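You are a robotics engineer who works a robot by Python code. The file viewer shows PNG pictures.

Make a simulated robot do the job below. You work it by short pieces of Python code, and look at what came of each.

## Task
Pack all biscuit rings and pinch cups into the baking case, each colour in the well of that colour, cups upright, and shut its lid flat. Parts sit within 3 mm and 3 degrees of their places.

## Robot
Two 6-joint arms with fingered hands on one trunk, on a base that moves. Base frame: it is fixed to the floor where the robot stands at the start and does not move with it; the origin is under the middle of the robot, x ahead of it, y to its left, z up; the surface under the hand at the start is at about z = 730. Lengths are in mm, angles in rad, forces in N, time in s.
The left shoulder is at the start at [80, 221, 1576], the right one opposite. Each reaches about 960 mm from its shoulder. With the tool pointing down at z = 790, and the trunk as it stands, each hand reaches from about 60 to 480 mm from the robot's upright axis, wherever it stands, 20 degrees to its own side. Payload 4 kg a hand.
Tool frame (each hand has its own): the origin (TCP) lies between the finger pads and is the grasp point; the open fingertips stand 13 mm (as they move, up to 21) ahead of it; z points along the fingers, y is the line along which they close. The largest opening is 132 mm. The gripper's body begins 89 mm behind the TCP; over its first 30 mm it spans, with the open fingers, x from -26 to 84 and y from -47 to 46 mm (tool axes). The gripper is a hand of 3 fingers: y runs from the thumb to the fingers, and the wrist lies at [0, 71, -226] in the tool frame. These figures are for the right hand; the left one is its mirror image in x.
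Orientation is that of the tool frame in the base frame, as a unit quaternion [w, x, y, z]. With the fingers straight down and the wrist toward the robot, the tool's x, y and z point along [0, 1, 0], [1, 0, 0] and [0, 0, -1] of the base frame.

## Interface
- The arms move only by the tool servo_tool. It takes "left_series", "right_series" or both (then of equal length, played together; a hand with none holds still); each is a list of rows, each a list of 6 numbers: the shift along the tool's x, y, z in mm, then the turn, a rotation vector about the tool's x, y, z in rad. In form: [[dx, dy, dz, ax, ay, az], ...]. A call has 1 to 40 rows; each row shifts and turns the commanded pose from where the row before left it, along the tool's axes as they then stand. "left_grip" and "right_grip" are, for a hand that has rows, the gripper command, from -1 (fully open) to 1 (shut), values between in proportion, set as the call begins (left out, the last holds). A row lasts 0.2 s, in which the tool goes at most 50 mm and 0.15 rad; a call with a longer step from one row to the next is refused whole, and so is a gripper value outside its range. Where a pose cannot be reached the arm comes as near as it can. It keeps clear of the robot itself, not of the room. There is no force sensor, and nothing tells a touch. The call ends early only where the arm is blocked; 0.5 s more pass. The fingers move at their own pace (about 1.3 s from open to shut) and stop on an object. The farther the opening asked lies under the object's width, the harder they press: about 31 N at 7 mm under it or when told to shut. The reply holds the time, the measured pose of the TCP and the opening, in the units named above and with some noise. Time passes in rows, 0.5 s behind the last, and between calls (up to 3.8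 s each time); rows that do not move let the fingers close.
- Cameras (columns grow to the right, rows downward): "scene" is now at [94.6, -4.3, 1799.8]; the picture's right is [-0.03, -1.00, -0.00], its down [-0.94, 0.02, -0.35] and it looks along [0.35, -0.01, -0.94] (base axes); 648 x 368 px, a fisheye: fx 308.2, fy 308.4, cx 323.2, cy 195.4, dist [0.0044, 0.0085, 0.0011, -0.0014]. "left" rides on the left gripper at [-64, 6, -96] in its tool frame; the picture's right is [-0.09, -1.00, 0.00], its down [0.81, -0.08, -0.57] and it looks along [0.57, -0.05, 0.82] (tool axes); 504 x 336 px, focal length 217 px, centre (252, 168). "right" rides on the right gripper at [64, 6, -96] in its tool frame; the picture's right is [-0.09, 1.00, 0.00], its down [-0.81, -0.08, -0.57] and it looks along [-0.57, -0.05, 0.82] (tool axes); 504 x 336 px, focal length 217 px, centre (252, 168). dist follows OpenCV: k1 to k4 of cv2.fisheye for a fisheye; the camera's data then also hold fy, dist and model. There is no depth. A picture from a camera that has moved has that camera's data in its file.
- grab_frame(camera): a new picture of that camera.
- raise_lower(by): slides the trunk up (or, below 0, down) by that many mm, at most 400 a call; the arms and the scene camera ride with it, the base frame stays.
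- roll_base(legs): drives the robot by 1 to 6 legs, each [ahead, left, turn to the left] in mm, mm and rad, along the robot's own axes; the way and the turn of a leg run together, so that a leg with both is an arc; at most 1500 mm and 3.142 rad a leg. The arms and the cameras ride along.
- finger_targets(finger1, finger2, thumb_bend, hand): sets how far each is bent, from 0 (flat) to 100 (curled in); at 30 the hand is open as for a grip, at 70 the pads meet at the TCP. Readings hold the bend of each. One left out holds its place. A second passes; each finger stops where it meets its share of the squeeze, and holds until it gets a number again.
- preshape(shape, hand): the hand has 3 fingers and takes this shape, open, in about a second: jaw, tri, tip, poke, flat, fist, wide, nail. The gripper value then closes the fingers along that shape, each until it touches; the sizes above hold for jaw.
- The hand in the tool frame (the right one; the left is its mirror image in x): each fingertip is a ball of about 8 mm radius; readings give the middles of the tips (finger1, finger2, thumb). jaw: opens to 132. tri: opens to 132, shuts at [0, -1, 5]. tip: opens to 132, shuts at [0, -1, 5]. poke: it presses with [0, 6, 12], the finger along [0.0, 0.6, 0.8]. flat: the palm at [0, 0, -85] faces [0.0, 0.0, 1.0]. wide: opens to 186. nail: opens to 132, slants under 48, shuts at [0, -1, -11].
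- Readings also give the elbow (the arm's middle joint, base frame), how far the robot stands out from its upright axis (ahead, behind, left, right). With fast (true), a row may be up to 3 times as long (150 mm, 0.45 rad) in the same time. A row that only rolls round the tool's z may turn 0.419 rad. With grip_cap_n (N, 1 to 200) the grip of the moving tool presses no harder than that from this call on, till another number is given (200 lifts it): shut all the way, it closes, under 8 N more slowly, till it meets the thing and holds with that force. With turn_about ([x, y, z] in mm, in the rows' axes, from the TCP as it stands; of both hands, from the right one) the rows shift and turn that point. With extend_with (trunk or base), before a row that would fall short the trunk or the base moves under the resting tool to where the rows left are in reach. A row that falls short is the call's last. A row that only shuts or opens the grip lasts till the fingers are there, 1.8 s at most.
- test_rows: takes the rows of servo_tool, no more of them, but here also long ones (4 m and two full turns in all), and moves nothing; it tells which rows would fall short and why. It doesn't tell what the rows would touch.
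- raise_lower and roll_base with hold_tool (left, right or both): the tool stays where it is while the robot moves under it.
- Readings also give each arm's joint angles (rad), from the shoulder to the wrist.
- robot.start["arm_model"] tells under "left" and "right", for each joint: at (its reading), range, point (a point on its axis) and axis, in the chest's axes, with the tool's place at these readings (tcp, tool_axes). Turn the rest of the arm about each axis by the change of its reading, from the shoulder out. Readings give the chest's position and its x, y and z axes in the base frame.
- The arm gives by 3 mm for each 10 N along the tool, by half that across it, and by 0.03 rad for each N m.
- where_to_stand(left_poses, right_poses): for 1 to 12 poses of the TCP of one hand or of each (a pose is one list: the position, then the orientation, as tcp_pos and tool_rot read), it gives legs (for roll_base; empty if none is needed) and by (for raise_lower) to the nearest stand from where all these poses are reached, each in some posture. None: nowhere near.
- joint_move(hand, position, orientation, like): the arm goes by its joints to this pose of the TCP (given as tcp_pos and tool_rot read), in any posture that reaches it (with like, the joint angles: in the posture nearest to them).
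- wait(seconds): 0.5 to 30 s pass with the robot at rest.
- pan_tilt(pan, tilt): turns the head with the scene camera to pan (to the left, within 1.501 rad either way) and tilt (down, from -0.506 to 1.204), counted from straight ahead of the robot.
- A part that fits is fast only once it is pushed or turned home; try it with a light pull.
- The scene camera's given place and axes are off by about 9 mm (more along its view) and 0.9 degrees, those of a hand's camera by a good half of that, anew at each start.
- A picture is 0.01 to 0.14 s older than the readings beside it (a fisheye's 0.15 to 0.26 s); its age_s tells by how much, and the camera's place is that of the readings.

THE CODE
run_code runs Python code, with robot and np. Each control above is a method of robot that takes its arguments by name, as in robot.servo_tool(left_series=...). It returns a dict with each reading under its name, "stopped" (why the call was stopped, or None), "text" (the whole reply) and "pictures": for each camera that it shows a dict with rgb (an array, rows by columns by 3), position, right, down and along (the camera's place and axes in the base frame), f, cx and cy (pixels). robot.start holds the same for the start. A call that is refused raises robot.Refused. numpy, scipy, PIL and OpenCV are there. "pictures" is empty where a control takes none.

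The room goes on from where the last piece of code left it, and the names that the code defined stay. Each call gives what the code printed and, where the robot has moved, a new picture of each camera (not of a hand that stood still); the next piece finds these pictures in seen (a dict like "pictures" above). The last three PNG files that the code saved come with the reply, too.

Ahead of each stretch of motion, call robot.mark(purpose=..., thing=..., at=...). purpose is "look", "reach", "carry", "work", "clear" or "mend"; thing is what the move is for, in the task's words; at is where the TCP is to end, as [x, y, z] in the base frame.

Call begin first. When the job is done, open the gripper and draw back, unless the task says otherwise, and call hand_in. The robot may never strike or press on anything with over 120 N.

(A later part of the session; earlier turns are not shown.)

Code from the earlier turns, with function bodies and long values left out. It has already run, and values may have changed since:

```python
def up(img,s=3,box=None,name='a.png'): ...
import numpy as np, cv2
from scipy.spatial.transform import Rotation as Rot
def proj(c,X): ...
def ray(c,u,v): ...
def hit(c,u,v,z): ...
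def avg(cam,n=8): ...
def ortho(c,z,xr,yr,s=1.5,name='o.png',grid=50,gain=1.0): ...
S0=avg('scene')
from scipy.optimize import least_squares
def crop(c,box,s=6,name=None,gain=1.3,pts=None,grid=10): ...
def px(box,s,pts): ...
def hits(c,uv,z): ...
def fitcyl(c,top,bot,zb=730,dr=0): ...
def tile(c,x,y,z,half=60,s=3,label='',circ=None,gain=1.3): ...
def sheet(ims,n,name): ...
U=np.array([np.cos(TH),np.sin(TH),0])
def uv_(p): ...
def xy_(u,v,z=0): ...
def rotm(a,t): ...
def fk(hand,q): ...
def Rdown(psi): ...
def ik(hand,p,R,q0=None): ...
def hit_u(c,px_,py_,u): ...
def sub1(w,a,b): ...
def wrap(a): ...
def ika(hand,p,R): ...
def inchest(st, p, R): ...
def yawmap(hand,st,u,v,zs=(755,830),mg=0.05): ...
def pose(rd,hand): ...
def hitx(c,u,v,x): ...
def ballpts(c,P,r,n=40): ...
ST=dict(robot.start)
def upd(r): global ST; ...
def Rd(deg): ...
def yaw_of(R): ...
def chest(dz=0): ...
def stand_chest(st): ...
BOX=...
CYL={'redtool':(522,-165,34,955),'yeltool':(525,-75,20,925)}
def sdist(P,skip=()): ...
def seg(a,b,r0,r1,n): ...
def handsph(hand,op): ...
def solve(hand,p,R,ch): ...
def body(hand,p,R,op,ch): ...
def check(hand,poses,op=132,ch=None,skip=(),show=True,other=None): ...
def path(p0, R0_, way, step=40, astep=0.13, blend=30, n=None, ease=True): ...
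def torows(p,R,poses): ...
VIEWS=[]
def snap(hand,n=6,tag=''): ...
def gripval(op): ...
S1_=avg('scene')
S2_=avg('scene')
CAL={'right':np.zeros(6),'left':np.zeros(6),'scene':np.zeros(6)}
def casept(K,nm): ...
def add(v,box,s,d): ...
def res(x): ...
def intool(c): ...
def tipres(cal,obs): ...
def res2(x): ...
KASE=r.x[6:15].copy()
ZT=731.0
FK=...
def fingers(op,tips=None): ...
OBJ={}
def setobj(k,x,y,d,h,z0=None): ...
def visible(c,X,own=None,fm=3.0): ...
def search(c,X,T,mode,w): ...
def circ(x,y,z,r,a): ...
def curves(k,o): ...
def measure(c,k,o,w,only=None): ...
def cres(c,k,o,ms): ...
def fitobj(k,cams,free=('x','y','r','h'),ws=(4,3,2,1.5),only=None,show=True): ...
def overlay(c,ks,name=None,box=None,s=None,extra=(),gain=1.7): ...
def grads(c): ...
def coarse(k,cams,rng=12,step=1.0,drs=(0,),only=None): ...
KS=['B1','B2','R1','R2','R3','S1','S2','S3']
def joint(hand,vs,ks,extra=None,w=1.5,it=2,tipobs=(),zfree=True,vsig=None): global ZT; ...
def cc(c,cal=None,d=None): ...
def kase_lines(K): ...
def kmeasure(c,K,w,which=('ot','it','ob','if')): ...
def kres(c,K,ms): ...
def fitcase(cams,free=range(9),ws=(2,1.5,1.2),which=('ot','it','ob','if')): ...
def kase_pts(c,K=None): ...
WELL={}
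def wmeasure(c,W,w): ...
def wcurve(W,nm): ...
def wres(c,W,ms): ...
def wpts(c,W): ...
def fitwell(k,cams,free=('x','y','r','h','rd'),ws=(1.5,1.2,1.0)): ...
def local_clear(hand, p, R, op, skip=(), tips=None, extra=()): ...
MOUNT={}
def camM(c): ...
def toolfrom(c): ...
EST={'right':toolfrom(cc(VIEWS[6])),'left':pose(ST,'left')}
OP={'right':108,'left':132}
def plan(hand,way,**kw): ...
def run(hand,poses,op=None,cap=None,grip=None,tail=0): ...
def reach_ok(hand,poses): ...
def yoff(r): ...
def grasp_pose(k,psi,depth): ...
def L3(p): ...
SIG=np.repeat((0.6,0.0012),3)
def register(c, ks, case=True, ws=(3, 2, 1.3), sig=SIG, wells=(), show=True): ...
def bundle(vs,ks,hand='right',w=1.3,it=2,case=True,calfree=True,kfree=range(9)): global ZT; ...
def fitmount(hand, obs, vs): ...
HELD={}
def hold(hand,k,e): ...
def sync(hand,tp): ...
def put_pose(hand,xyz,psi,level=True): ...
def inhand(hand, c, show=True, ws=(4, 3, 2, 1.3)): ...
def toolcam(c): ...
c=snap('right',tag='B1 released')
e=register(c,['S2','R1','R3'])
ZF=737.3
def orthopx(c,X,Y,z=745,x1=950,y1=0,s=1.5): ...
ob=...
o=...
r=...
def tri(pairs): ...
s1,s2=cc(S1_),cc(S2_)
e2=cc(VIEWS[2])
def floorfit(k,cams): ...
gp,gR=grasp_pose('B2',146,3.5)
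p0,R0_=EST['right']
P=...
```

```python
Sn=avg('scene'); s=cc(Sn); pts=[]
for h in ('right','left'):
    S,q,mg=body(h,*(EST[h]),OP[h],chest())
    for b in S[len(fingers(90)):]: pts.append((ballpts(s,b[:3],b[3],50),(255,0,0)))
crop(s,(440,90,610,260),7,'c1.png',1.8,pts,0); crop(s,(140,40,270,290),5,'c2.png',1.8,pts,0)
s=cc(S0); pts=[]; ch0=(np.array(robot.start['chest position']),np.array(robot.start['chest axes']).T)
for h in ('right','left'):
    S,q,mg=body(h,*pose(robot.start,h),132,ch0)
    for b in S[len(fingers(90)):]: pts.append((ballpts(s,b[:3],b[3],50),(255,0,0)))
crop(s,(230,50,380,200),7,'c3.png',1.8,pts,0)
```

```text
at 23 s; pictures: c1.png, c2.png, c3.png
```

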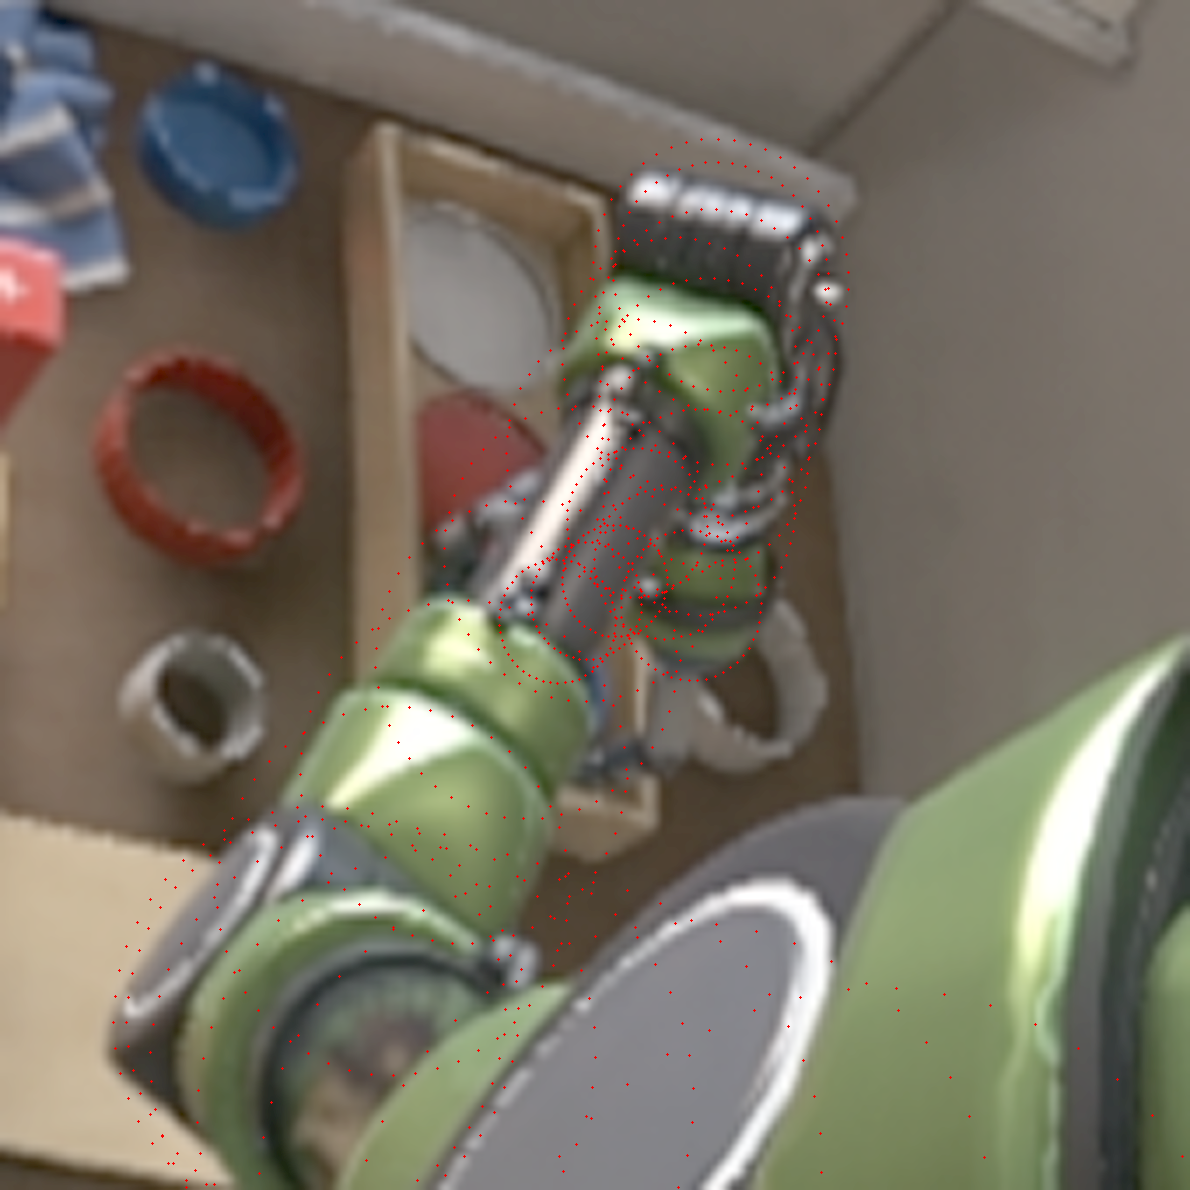

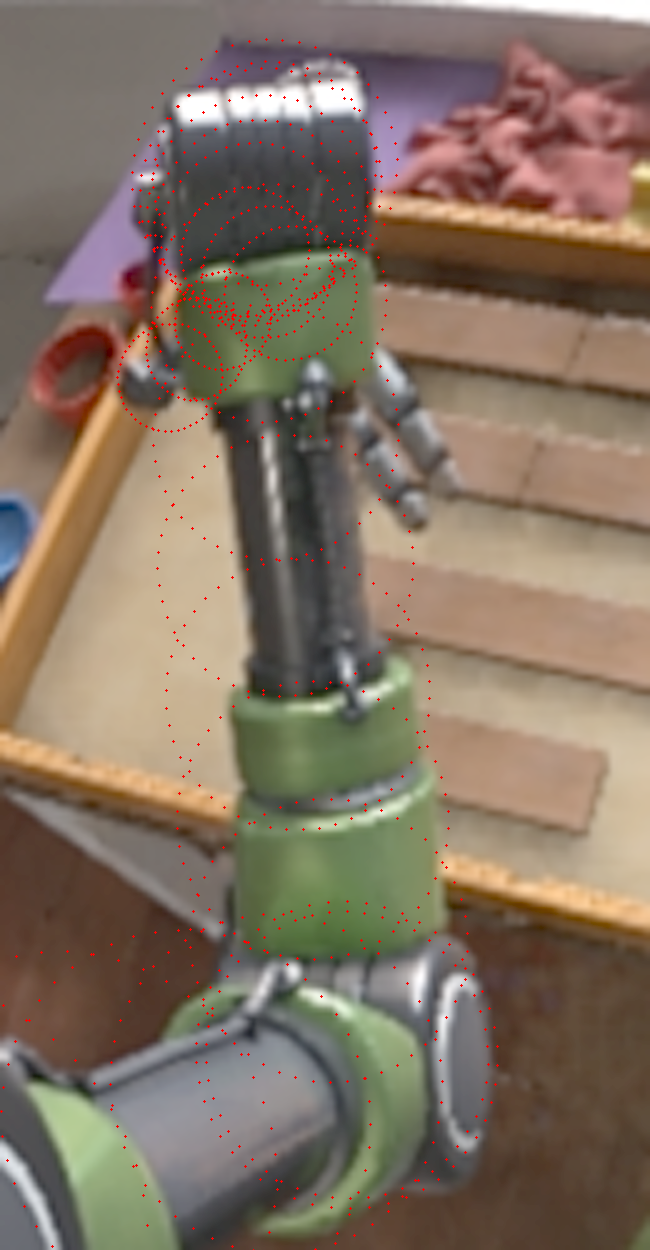

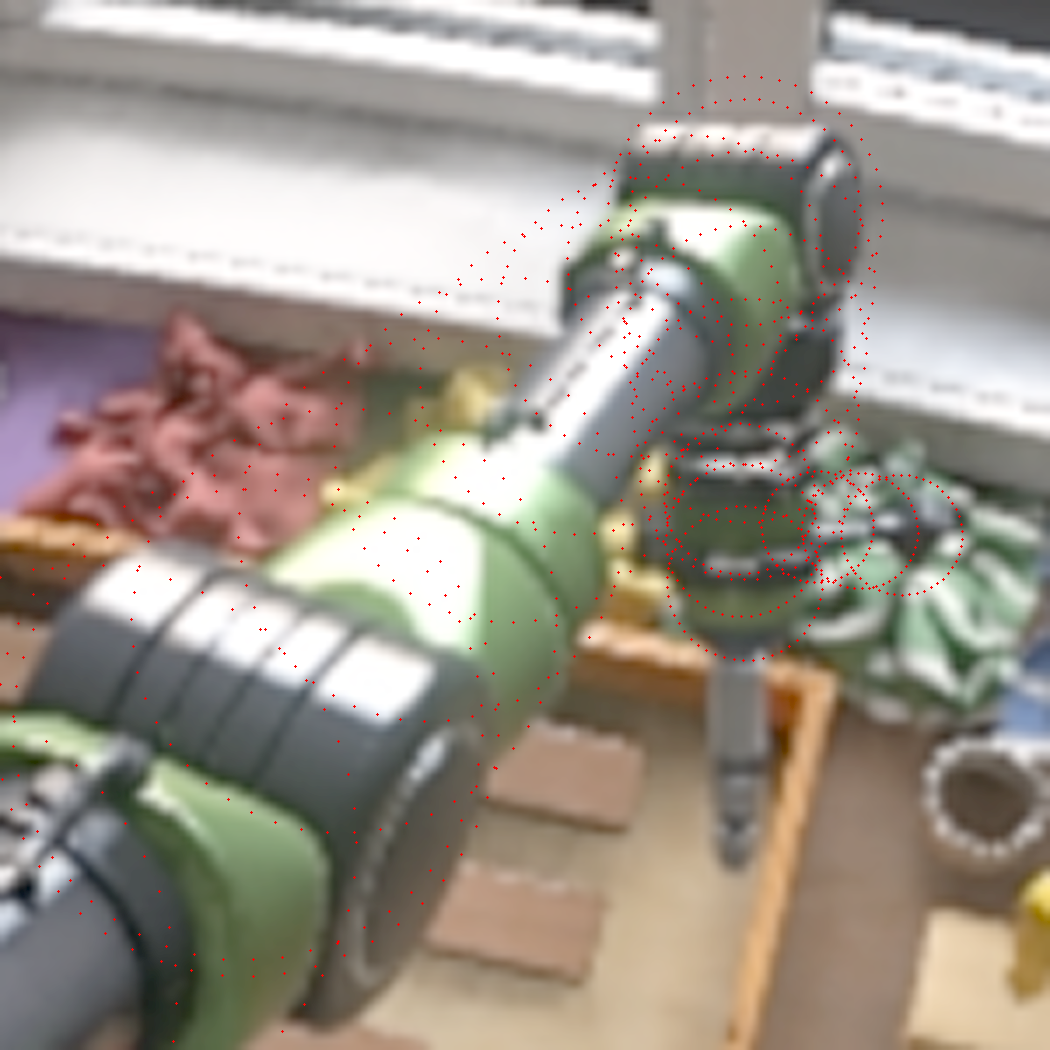

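```python
def near_objs(c,excl=(),maxd=330):
    out=[]
    for k,o in OBJ.items():
        if k in excl or not o.get('good'): continue
        if np.hypot(o['x']-c['position'][0],o['y']-c['position'][1])<maxd: out.append(k)
    return out
for k in KS: OBJ[k]['good']=True
def look(hand,tag,excl=(),case=True,sig=SIG):
    c=snap(hand,tag=tag); sync(hand,toolfrom(cc(c))); ex=tuple(excl)+tuple(H['k'] for H in HELD.values())
    e=register(c,near_objs(c,ex),case=case,sig=sig); EST[hand]=toolfrom(e); sync(hand,EST[hand]); return c,e
gp,gR=grasp_pose('B2',152,3.5)
P=plan('right',[(p0+[0,0,18],Rd(43)),(p0+[0,0,42],Rd(53)),(xy_(680,-420,815),Rd(112)),(gp+[0,0,42]-U*25,Rd(149)),(gp+[0,0,25],gR)],step=35,blend=12)
check('right',P,92); print(min([local_clear('right',p,R,92)[0] for p,R in P[2:]],key=lambda t:t[1]))
if reach_ok('right',P):
    robot.mark(purpose='reach',thing='second blue pinch cup',at=L3(gp))
    run('right',P)
    c,e=look('right','B2 hover',excl=('B2',))
    fitobj('B2',[e],free=('x','y','r','h'),ws=(4,3,2,1.3))
    overlay(e,['B2','B1','R1'],'c0.png',(0,0,504,336),3,extra=[kase_pts(e)]+[wpts(e,W) for W in WELL.values()])
```

```text
right n 21 joint margin 0.04 max step 0.11 [('ledge', (9, 20)), ('upstand', (13, 20)), ('cloth', (19, 20)), ('table', (28, 0)), ('board', (39, 20))]
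('ledge', 9.4)
every row is in reach
right t 27.7 at [ 797.3 -340.1  781.2] yaw 152.1 read-plan [ 0.1 -0.1 -0.9] [0.005 0.004 0.002] op 91.9 chest z 1298.5
view 14 right B2 hover tcp [ 797.3 -340.1  781.2] yaw 152.1 tilt [-0.0042  0.0047] op 91.9 cam in tool [ 63.1   5.7 -96.6]
registered [-0.0623 -0.1084  0.0013  0.0001 -0.     -0.0001] n 12 med 0.06
B2 xy 686.7 -529.9 uv [ 798.1 -339.7] d 80.7 h 25.0 z0 729.6 t 3.1 n 191 med 0.44
at 28 s; pictures: scene, right, c0.png
```

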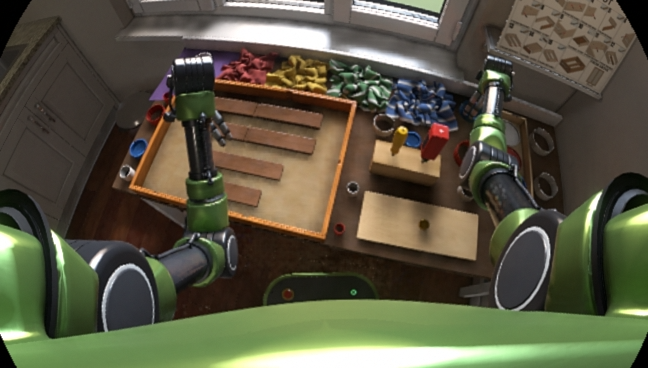

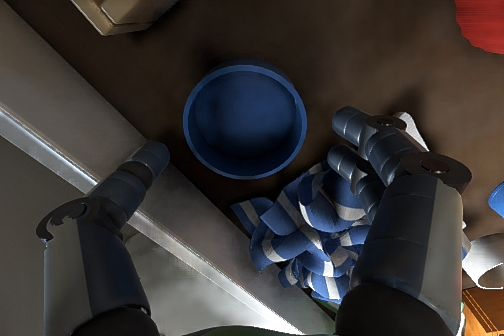

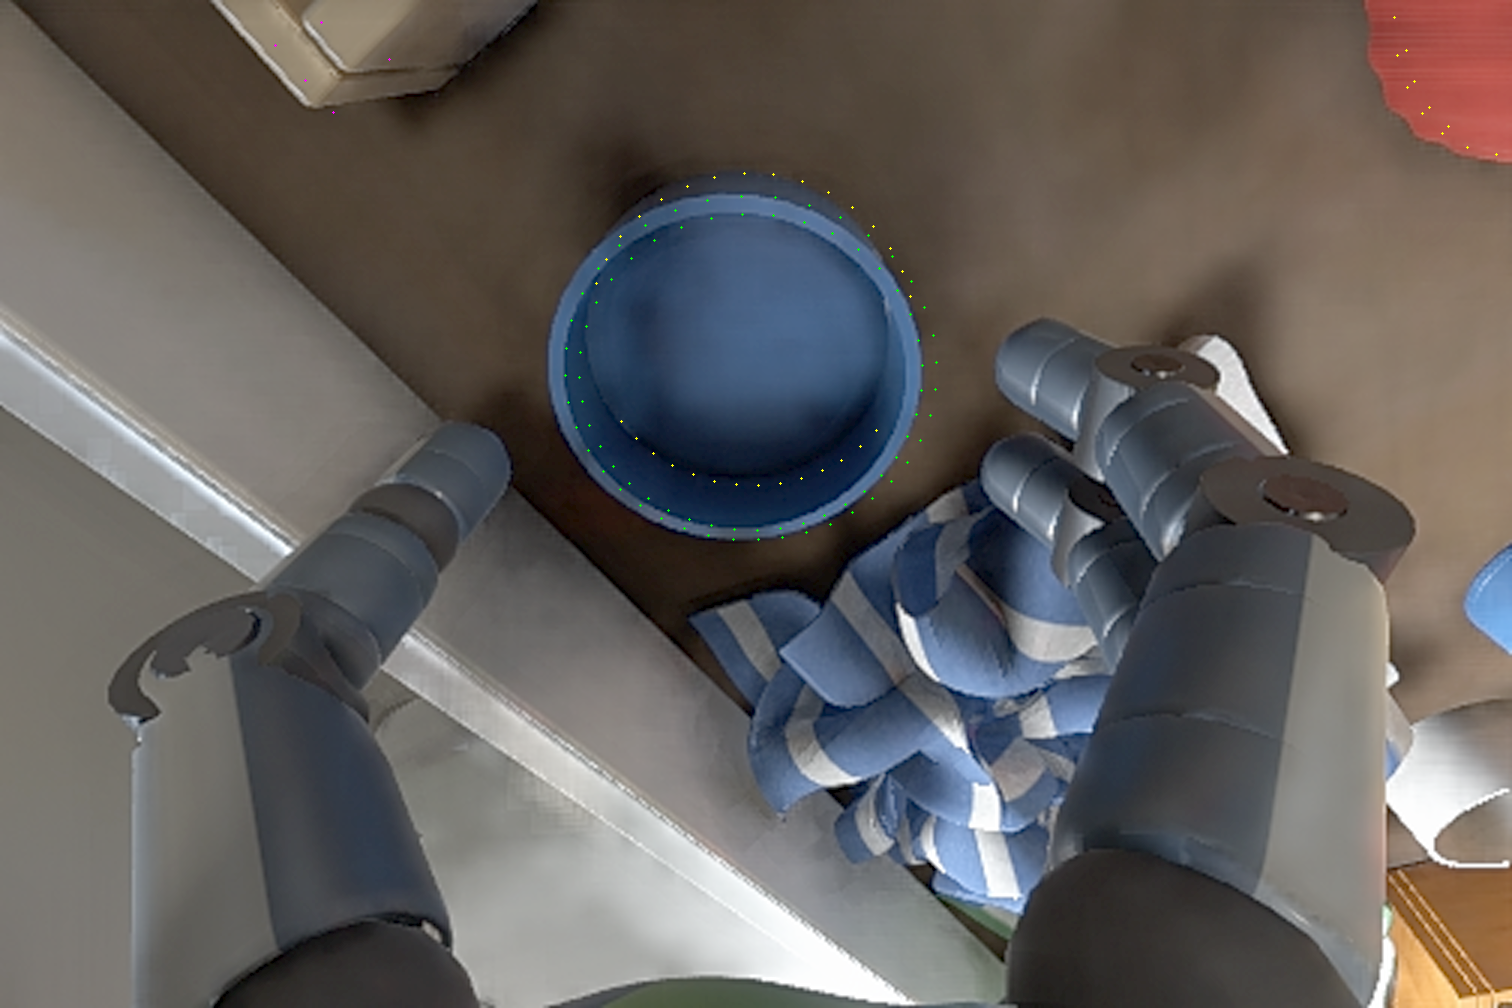

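```python
SIG2=np.repeat((2.0,0.002),3)
def coarse_reg(c,ks,case=True,rng=7):
    e=cc(c,d=np.zeros(6)); gx,gy=grads(e); H,W=gx.shape[:2]; Xs=[];Ts=[];Ms=[]
    for k in ks:
        o=OBJ[k]
        for nm,(r_,z,mode) in curves(k,o).items():
            a=np.linspace(0,2*np.pi,48,endpoint=False); X=circ(o['x'],o['y'],z,r_,a); ok=visible(e,X,k)
            if nm in('bo','bi'):
                dv=e['position']-X; face=(np.cos(a)*dv[:,0]+np.sin(a)*dv[:,1]); ok&=(face>0) if nm=='bo' else (face<0)
            for off in ((0,) if mode=='edge' else (-1,1)):
                Xs.append(X[ok]); Ts.append(np.c_[-np.sin(a),np.cos(a),0*a][ok]); Ms.append(np.full(ok.sum(),off))
    if case:
        for a,b in kase_lines(KASE):
            if a[3]!='t': continue
            A,B=casept(KASE,a),casept(KASE,b); X=A+np.linspace(0,1,int(np.linalg.norm(B-A)/5))[:,None]*(B-A); ok=visible(e,X,'case')
            Xs.append(X[ok]); Ts.append(np.tile((B-A)/np.linalg.norm(B-A),(ok.sum(),1))); Ms.append(np.zeros(ok.sum()))
    if not Xs: return
    X=np.vstack(Xs); T=np.vstack(Ts); off=np.concatenate(Ms)
    if len(X)<10: return
    t=proj(e,X+.5*T)-proj(e,X); t/=np.linalg.norm(t,axis=1,keepdims=True); n=np.c_[t[:,1],-t[:,0]]
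    g_=np.arange(-rng,rng+.01,0.7); G=np.stack(np.meshgrid(g_,g_,np.array([-2,-1,0,1,2.]),indexing='ij'),-1).reshape(-1,3); sc=[]
    for Gc in np.array_split(G,8):
        q=np.round(proj(e,X[None]+Gc[:,None])+(off[:,None]*n)[None]).astype(int); qx=np.clip(q[...,0],0,W-1); qy=np.clip(q[...,1],0,H-1)
        sc.append(np.minimum(np.linalg.norm(gx[qy,qx]*n[None,:,0,None]+gy[qy,qx]*n[None,:,1,None],axis=-1),8).mean(1))
    b=G[np.concatenate(sc).argmax()]; c['dcal']=np.r_[-camM(e).T@b,0,0,0]
def reg(hand,c,ks,case=True,rng=7,sig=None,wells=()):
    c['dcal']=np.zeros(6); sync(hand,toolfrom(cc(c))); coarse_reg(c,ks,case,rng); sync(hand,toolfrom(cc(c)))
    e=register(c,ks,case=case,sig=SIG2 if sig is None else sig,ws=(2.5,1.8,1.3),wells=wells); EST[hand]=toolfrom(e); sync(hand,EST[hand])
    print('   tool',uv_(EST[hand][0]),'minus reading',(EST[hand][0]-c['tcp'][0]).round(1),'tilt',EST[hand][1][:2,2].round(4)); return e
def look(hand,tag,excl=(),case=True,ks=None,**kw):
    c=snap(hand,tag=tag); ex=tuple(excl)+tuple(H['k'] for H in HELD.values())
    return c,reg(hand,c,near_objs(c,ex) if ks is None else ks,case,**kw)
OBJ['B2'].update(x=685.5,y=-529.9,r=39.9,h=26.0)
e=reg('right',c,['B2','R1'])
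fitobj('B2',[e]+[cc(VIEWS[i]) for i in ()],free=('x','y','r','h'),ws=(2,1.3)); print('floor',floorfit('B2',[e]))
overlay(e,['B2','B1','R1'],'c0.png',(0,0,504,336),3,extra=[kase_pts(e)]+[wpts(e,W) for W in WELL.values()])
```

```text
registered [ 3.2271 -0.0083  0.318   0.0016  0.0063  0.0015] n 258 med 0.12
   tool [ 794.6 -337.9  780.8] minus reading [-2.   2.9 -0.4] tilt [-0.0091  0.0055]
B2 xy 685.1 -530.2 uv [ 796.6 -340.4] d 79.2 h 27.1 z0 729.6 t 3.1 n 249 med 0.10
floor 5.012248437283285
at 28 s; pictures: c0.png
```

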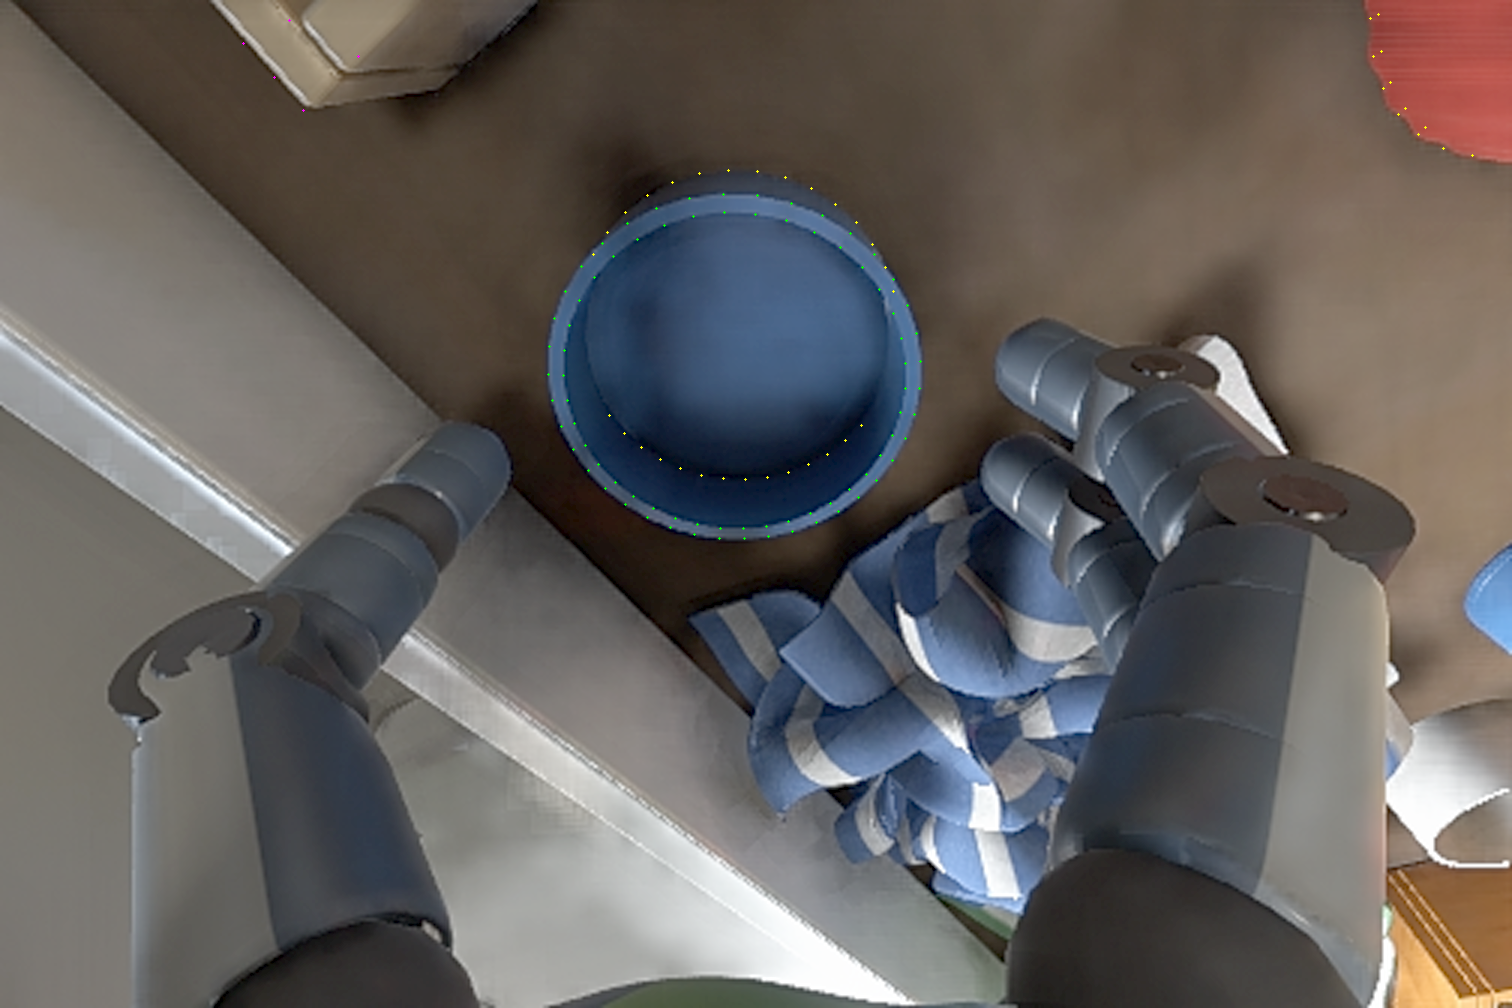

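```python
def grip(hand,k,cap=10,case=True,ks=None):
    run(hand,[],grip=1.0,cap=cap,tail=1); OP[hand]=2*OBJ[k]['r']-4
    print('   tips',ST[hand+'_fingertips'])
    # the hand has stood still: keep its pose and find the piece in it
    c=snap(hand,tag=k+' gripped'); e=setpose(c,EST[hand]); coarse(k,[e],5,0.7); fitobj(k,[e],free=('x','y','z0'),ws=(2.5,1.8,1.3)); hold(hand,k,e)
    return c,e
def setpose(c,tp):
    t,M=MOUNT[c['hand']]; Mw=tp[1]@M; pos=tp[0]+tp[1]@t; b=cc(c,cal=np.zeros(6),d=np.zeros(6)); M0=camM(b)
    c['dcal']=np.r_[M0.T@(pos-b['position']),Rot.from_matrix(M0.T@Mw).as_rotvec()]-CAL[c['hand']]; return cc(c)
OBJ['B2']['h']=26.8
gp,gR=grasp_pose('B2',152,3.8)
P=plan('right',[(gp,gR)],step=14)
print(local_clear('right',gp,gR,92,('B2',)))
run('right',P)
c,e=grip('right','B2')
overlay(e,['B2'],'c0.png',(60,30,480,260),3,extra=[(ballpts(toolcam(c),t,8),(255,0,0)) for t in c['tips']],gain=2.2)
```

```text
[('upstand', 13.1), ('cloth', 13.9), ('ledge', 21.1)]
right t 28.9 at [ 800.2 -343.4  758.6] yaw 151.6 read-plan [ 2.5 -3.6  1. ] [-0.007 -0.003 -0.006] op 91.9 chest z 1298.5
right t 30.4 at [ 800.1 -343.4  758.6] yaw 151.6 read-plan [ 2.4 -3.6  1. ] [-0.007 -0.003 -0.006] op 72.3 chest z 1298.5
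   tips [[11.3, 46.0, 5.0], [-11.9, 45.9, 5.4], [0.7, -43.8, 3.8]]
view 15 right B2 gripped tcp [ 800.1 -343.4  758.6] yaw 151.6 tilt [ 0.0032 -0.0073] op 72.3 cam in tool [ 64.7   6.5 -95.7]
B2 xy 684.9 -529.2 uv [ 796.1 -339.5] d 79.2 h 26.8 z0 730.1 t 3.1 n 217 med 0.12
held B2 bottom in tool [-0.6  1.1 27.5] axis [ 0.  0. -1.]
at 30 s; pictures: scene, right, c0.png
```

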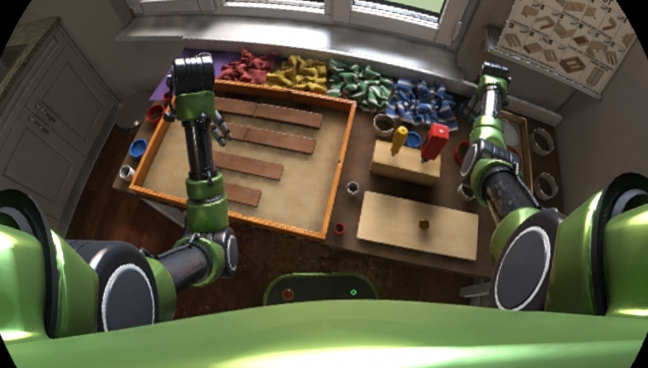

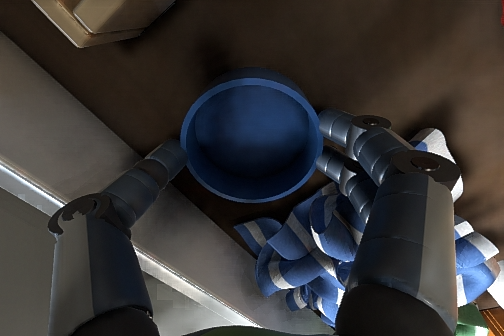

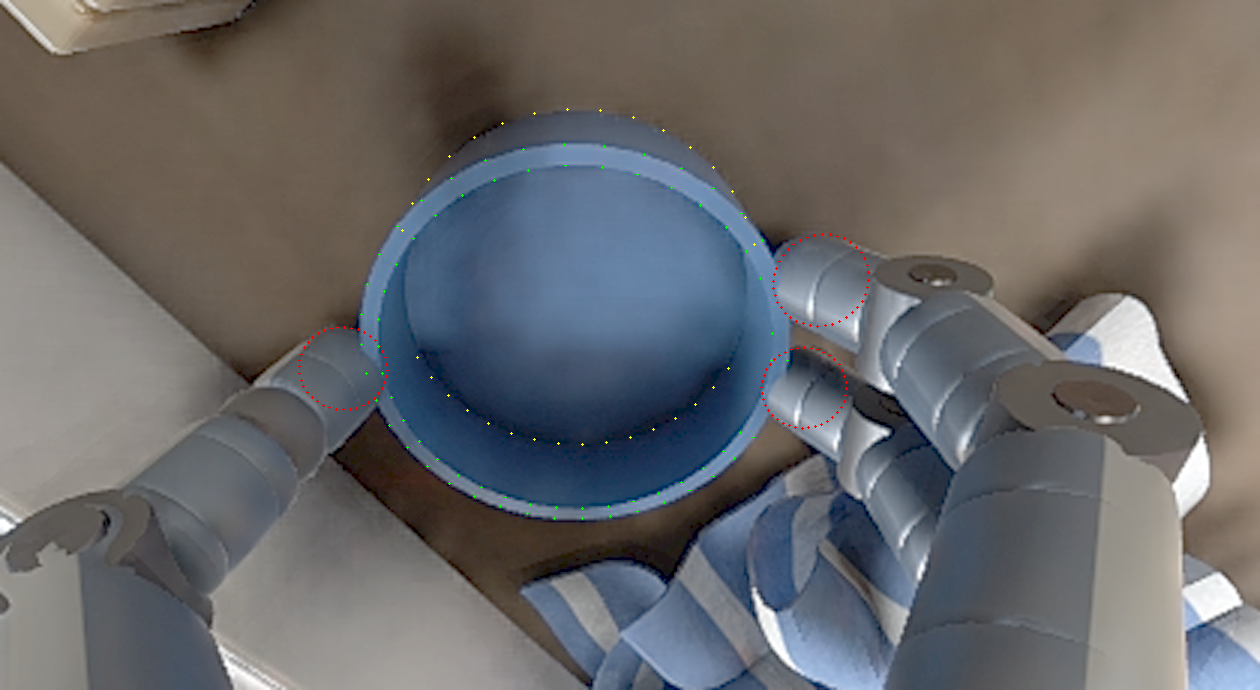

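```python
def held_clear(hand,poses,skip=()):
    # clearance of the held piece's outline to case, pieces and furniture
    H=HELD[hand]; o=OBJ[H['k']]; a=np.linspace(0,2*np.pi,24,endpoint=False); best=(1e9,)
    for i,(p,R) in enumerate(poses):
        b=p+R@H['b']; P=np.vstack([circ(b[0],b[1],b[2]+z,o['r'],a) for z in (0,o['h'])]+[b[None]]); out={}
        cx,cy,an,hl,hw,zt,zb,tw,zf=KASE; Q=(P-[cx,cy,0])@rotm([0,0,1],-an).T
        for nm,lo,hi in (('near',(-hl,-hw),(-hl+tw,hw)),('far',(hl-tw,-hw),(hl,hw)),('rside',(-hl,-hw),(hl,-hw+tw)),('lside',(-hl,hw-tw),(hl,hw))):
            d=np.maximum(np.r_[np.array(lo)-3,zb]-Q,Q-np.r_[np.array(hi)+3,zt]); out[nm]=(np.linalg.norm(np.maximum(d,0),axis=1)+np.minimum(d.max(1),0)).min()
        for k,q in OBJ.items():
            if k==H['k'] or k in skip or k in [h['k'] for h in HELD.values()]: continue
            d=np.array([np.hypot(b[0]-q['x'],b[1]-q['y'])-q['r']-o['r'],b[2]-q['z0']-q['h']]); out[k]=np.linalg.norm(np.maximum(d,0))+min(d.max(),0)
        for k,d in sdist(P,('table',)).items(): out[k]=d.min()
        k=min(out,key=out.get)
        if out[k]<best[0]: best=(round(float(out[k]),1),k,i)
    return best
def dense(hand,P,n=3):
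    out=[]; p,R=EST[hand]
    for p1,R1 in P:
        for t in np.arange(1,n+1)/n: out.append((p+(p1-p)*t,R1))
        p=p1
    return out
def go(hand,P,op=None,skip=(),mark=None,minc=3,force=False,**kw):
    o_=OP[hand] if op is None else max(op,OP[hand]); oth='left' if hand=='right' else 'right'
    mm,near=check(hand,P,o_,other=[body(oth,*EST[oth],OP[oth],chest())[0]])
    hk=tuple(H['k'] for H in HELD.values())
    fc=min([local_clear(hand,p,R,o_,tuple(skip)+hk)[0] for p,R in dense(hand,P)],key=lambda t:t[1]); hc=held_clear(hand,dense(hand,P),skip) if hand in HELD else (99,)
    print('   finger clearance',fc,'held clearance',hc)
    if not force and (fc[1]<minc or hc[0]<minc or near[0][1][0]<minc): print('NOT RUN'); return False
    if not reach_ok(hand,P): print('NOT RUN'); return False
    if mark: robot.mark(purpose=mark[0],thing=mark[1],at=L3(mark[2]))
    run(hand,P,op=op,**kw); return True
b1_=OBJ['B1']; p0=EST['right'][0]
hp,hR=put_pose('right',[b1_['x'],b1_['y'],782],120)
P=plan('right',[(p0+[0,0,25],Rd(152)),(p0+[0,0,58]-U*55,Rd(148)),(hp+[0,0,8],hR),(hp,hR)],step=35,blend=15)
if go('right',P,mark=('carry','second blue pinch cup',hp-[0,0,28])):
    c,e=look('right','B2 over B1'); im=inhand('right',c)
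    overlay(e,['B2','B1'],'c0.png',(0,0,504,336),3,extra=[kase_pts(e)]+[wpts(e,W) for W in WELL.values()],gain=2)
```

```text
right n 14 joint margin 0.23 max step 0.18 [('ledge', (13, 1)), ('upstand', (16, 0)), ('cloth', (18, 0)), ('table', (20, 0)), ('redtool', (41, 3))]
   finger clearance ('ledge', 12.9) held clearance (12.6, 'lside', 18)
every row is in reach
right t 33.8 at [ 540.9 -488.9  810.7] yaw 119.5 read-plan [ 1.7 -2.6  1.2] [-0.01  -0.003 -0.008] op 72.3 chest z 1297.8
view 16 right B2 over B1 tcp [ 540.9 -488.9  810.7] yaw 119.5 tilt [ 0.0033 -0.0097] op 72.3 cam in tool [ 64.3   6.5 -94.8]
registered [ 1.825  -0.7309  0.212  -0.002   0.0002  0.0002] n 671 med 0.22
   tool [ 539.2 -487.2  808.5] minus reading [-1.3  2.1 -2.2] tilt [ 0.0063 -0.0072]
registered [ 0.9433  0.9129 -0.109   0.0089  0.0073  0.0009] n 220 med 0.13
in hand B2 bottom [-0.8  0.9 28. ] axis [ 0.006 -0.001 -1.   ]
at 34 s; pictures: scene, right, c0.png
```

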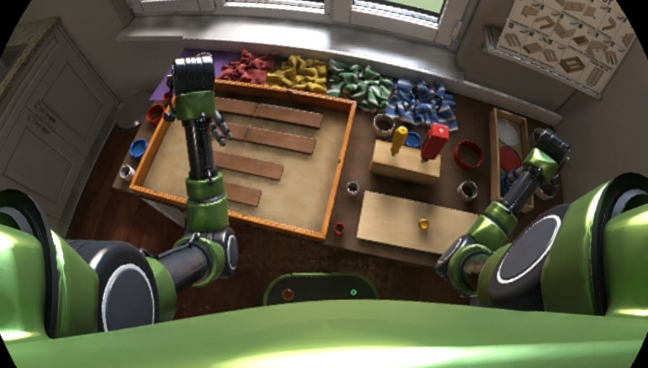

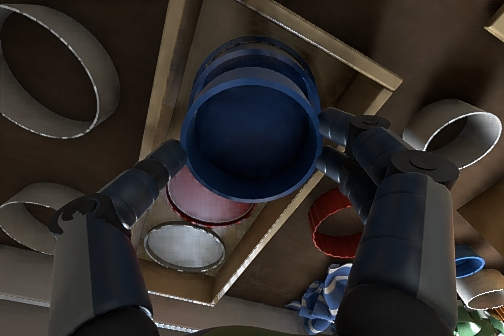

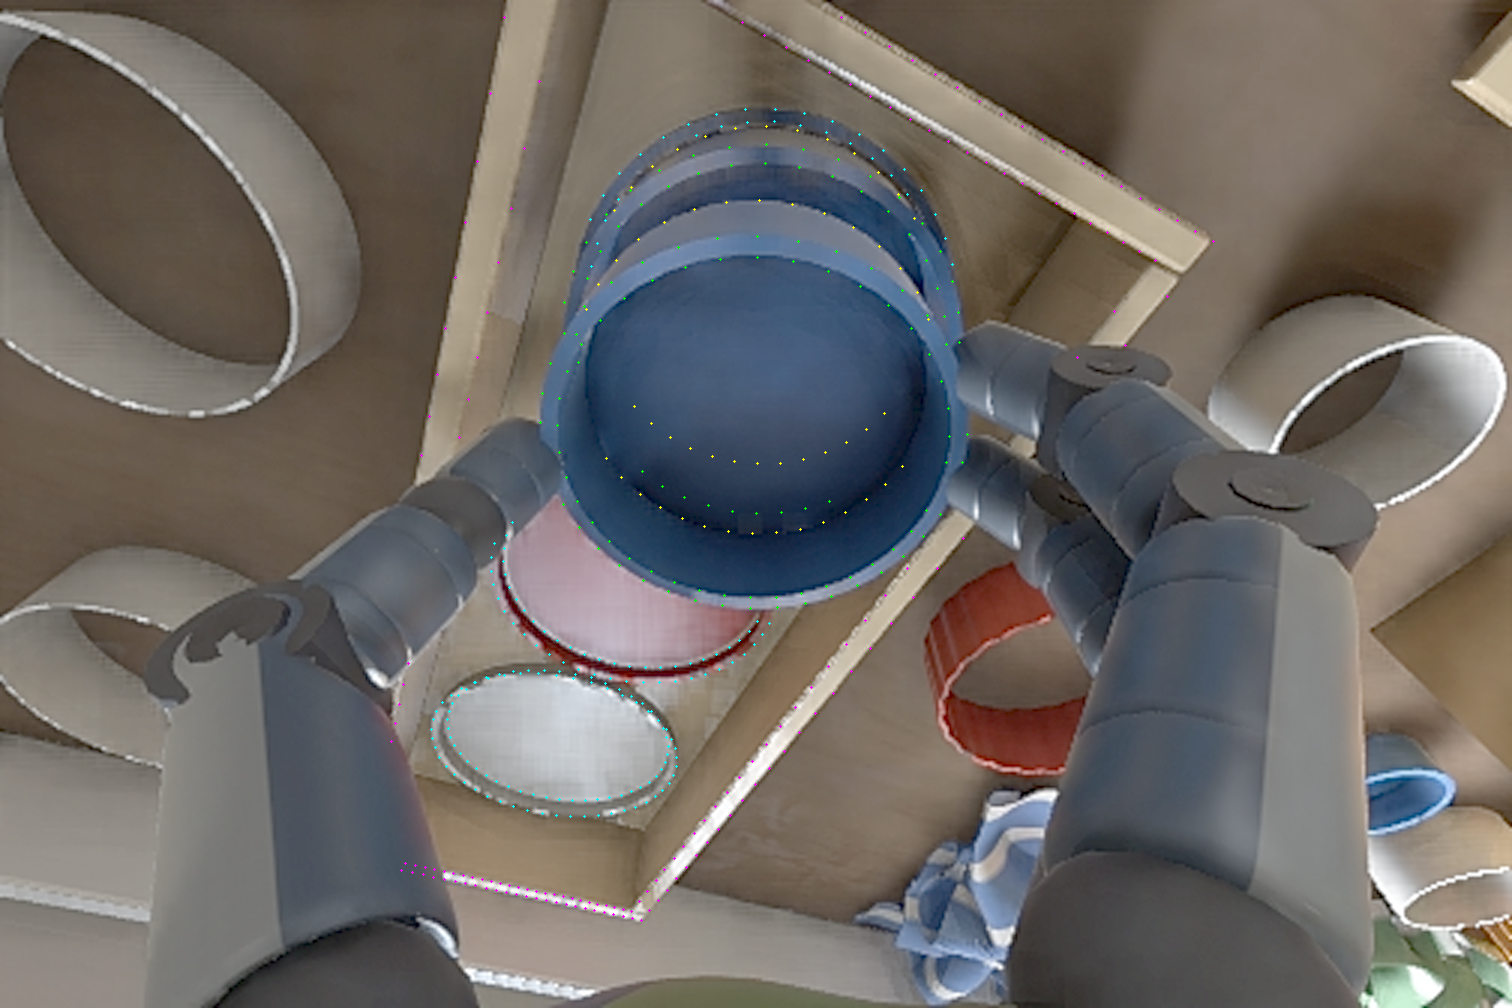

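```python
_vis0=visible
def visible(c,X,own=None,fm=3.0):
    ok=_vis0(c,X,own,fm); C=c['position']; D=X-C
    for k,o in c.get('objs',OBJ).items():
        if k[0]!='B' or k==own: continue
        t=(o['z0']+2-C[2])/D[:,2]; q=C+t[:,None]*D
        ok&=~((t>0)&(t<1)&(np.hypot(q[:,0]-o['x'],q[:,1]-o['y'])<o['r']+1))
    return ok
e=reg('right',c,near_objs(c,('B2',)))
Wb=np.array([WELL['b']['x'],WELL['b']['y']]); tgt=(Wb+[b1_['x'],b1_['y']])/2
fp,fR=put_pose('right',[tgt[0],tgt[1],753.2],120); print(fp,local_clear('right',fp,fR,82,('B2',)))
P=plan('right',[(fp+[0,0,16],fR),(fp,fR)],step=12,blend=3)
run('right',P)
robot.mark(purpose='clear',thing='second blue pinch cup',at=L3(fp+[0,0,40]))
c,e=look('right','B2 low'); print('B2',np.round([OBJ['B2']['x']-tgt[0],OBJ['B2']['y']-tgt[1],OBJ['B2']['z0']],1)); inhand('right',c)
```

```text
registered [ 1.8405 -0.7147  0.2116 -0.0019  0.0001  0.0002] n 649 med 0.22
   tool [ 539.2 -487.2  808.5] minus reading [-1.2  2.1 -2.2] tilt [ 0.0062 -0.0073]
[ 398.20962074 -606.47295247  781.25562591] [('B1', 0.9), ('lside', 4.3), ('rside', 7.2)]
right t 35.0 at [ 539.1 -487.6  782.7] yaw 120.1 read-plan [ 0.6 -1.3  1.4] [0.006 0.003 0.002] op 72.3 chest z 1297.8
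view 17 right B2 low tcp [ 539.1 -487.6  782.7] yaw 120.1 tilt [-0.0085  0.0029] op 72.3 cam in tool [ 64.5   7.7 -94.4]
registered [ 0.3693  0.0725 -0.6465 -0.0029  0.0006  0.    ] n 555 med 0.26
   tool [ 537.3 -486.2  781.2] minus reading [-1.5  1.9 -1.5] tilt [-0.006   0.0043]
B2 [ -0.9   0.7 753.2]
registered [ 1.0896 -0.6521 -0.3387 -0.0084 -0.0033 -0.0068] n 217 med 0.13
in hand B2 bottom [-0.5  1.  27.7] axis [-0.    -0.002 -1.   ]
at 35 s; pictures: scene, right
```

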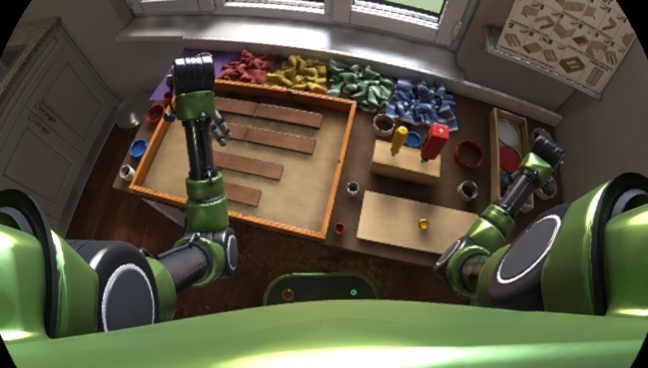

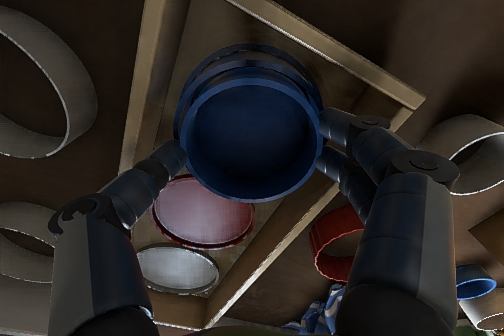

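```python
def release(hand,op,z0,well):
    k=HELD[hand]['k']; run(hand,[],op=op,tail=1); HELD.pop(hand); OBJ[k]['z0']=z0
    c=snap(hand,tag=k+' released'); e=setpose(c,EST[hand]); coarse(k,[e],3,0.5,only=('top','to','ti')); fitobj(k,[e],free=('x','y','z0'),ws=(2,1.5,1.2),only=('top','to','ti'))
    o=OBJ[k]; W=WELL[well]; print('   >>',k,'off well (u,v)',uv_([o['x']-W['x'],o['y']-W['y']]),'z0 %.1f'%o['z0'],'tips',ST[hand+'_fingertips']); o['good']=True
    return c,e
c,e=release('right',81,741.5,'b')
overlay(e,['B2','B1'],'c0.png',(120,20,400,260),5,gain=2.2)
```

```text
right t 36.1 at [ 539.1 -487.5  783. ] yaw 120.3 read-plan [ 1.5 -1.7  1.8] [-0.001  0.002  0.002] op 80.8 chest z 1297.8
view 18 right B2 released tcp [ 539.1 -487.5  783. ] yaw 120.3 tilt [-0.0085  0.0029] op 80.8 cam in tool [ 64.4   7.8 -94.4]
B2 xy 397.0 -605.1 uv [ 536.7 -485.5] d 79.2 h 26.8 z0 742.0 t 3.1 n 237 med 0.11
   >> B2 off well (u,v) [-1.5 -0.3] z0 742.0 tips [[11.7, 49.4, 4.8], [-12.6, 48.9, 5.5], [0.2, -49.9, 4.1]]
at 36 s; pictures: scene, right, c0.png
```

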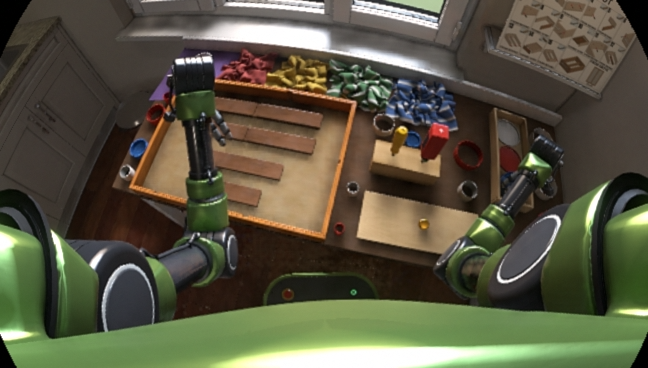

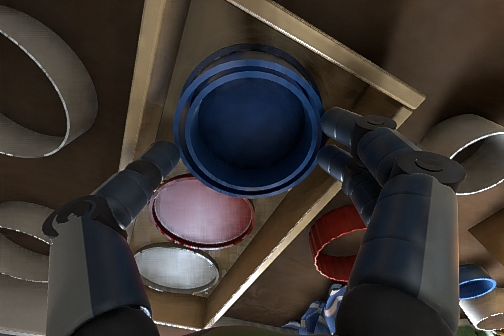

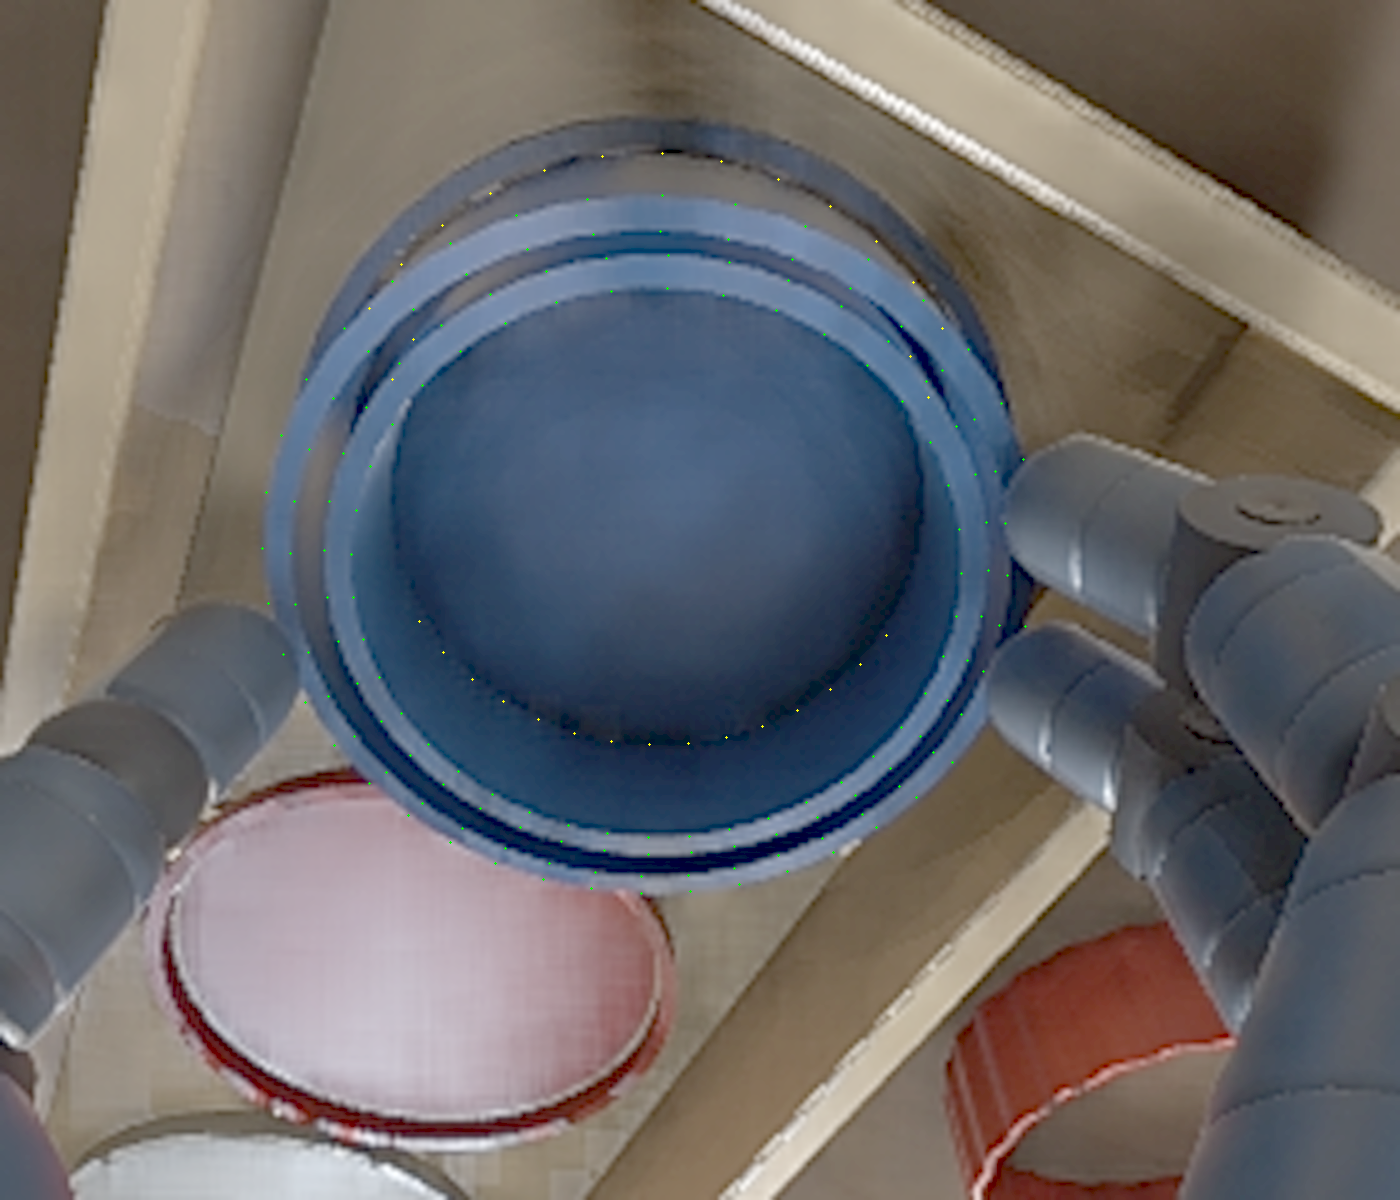

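```python
crop(VIEWS[1],(100,0,460,310),4,'c1.png',gain=1.3,grid=20)
crop(VIEWS[3],(0,0,504,336),3,'c2.png',gain=1.6,grid=20)
crop(VIEWS[7],(0,0,504,336),3,'c3.png',gain=1.6,grid=20)
```

```text
at 36 s; pictures: c1.png, c2.png, c3.png
```

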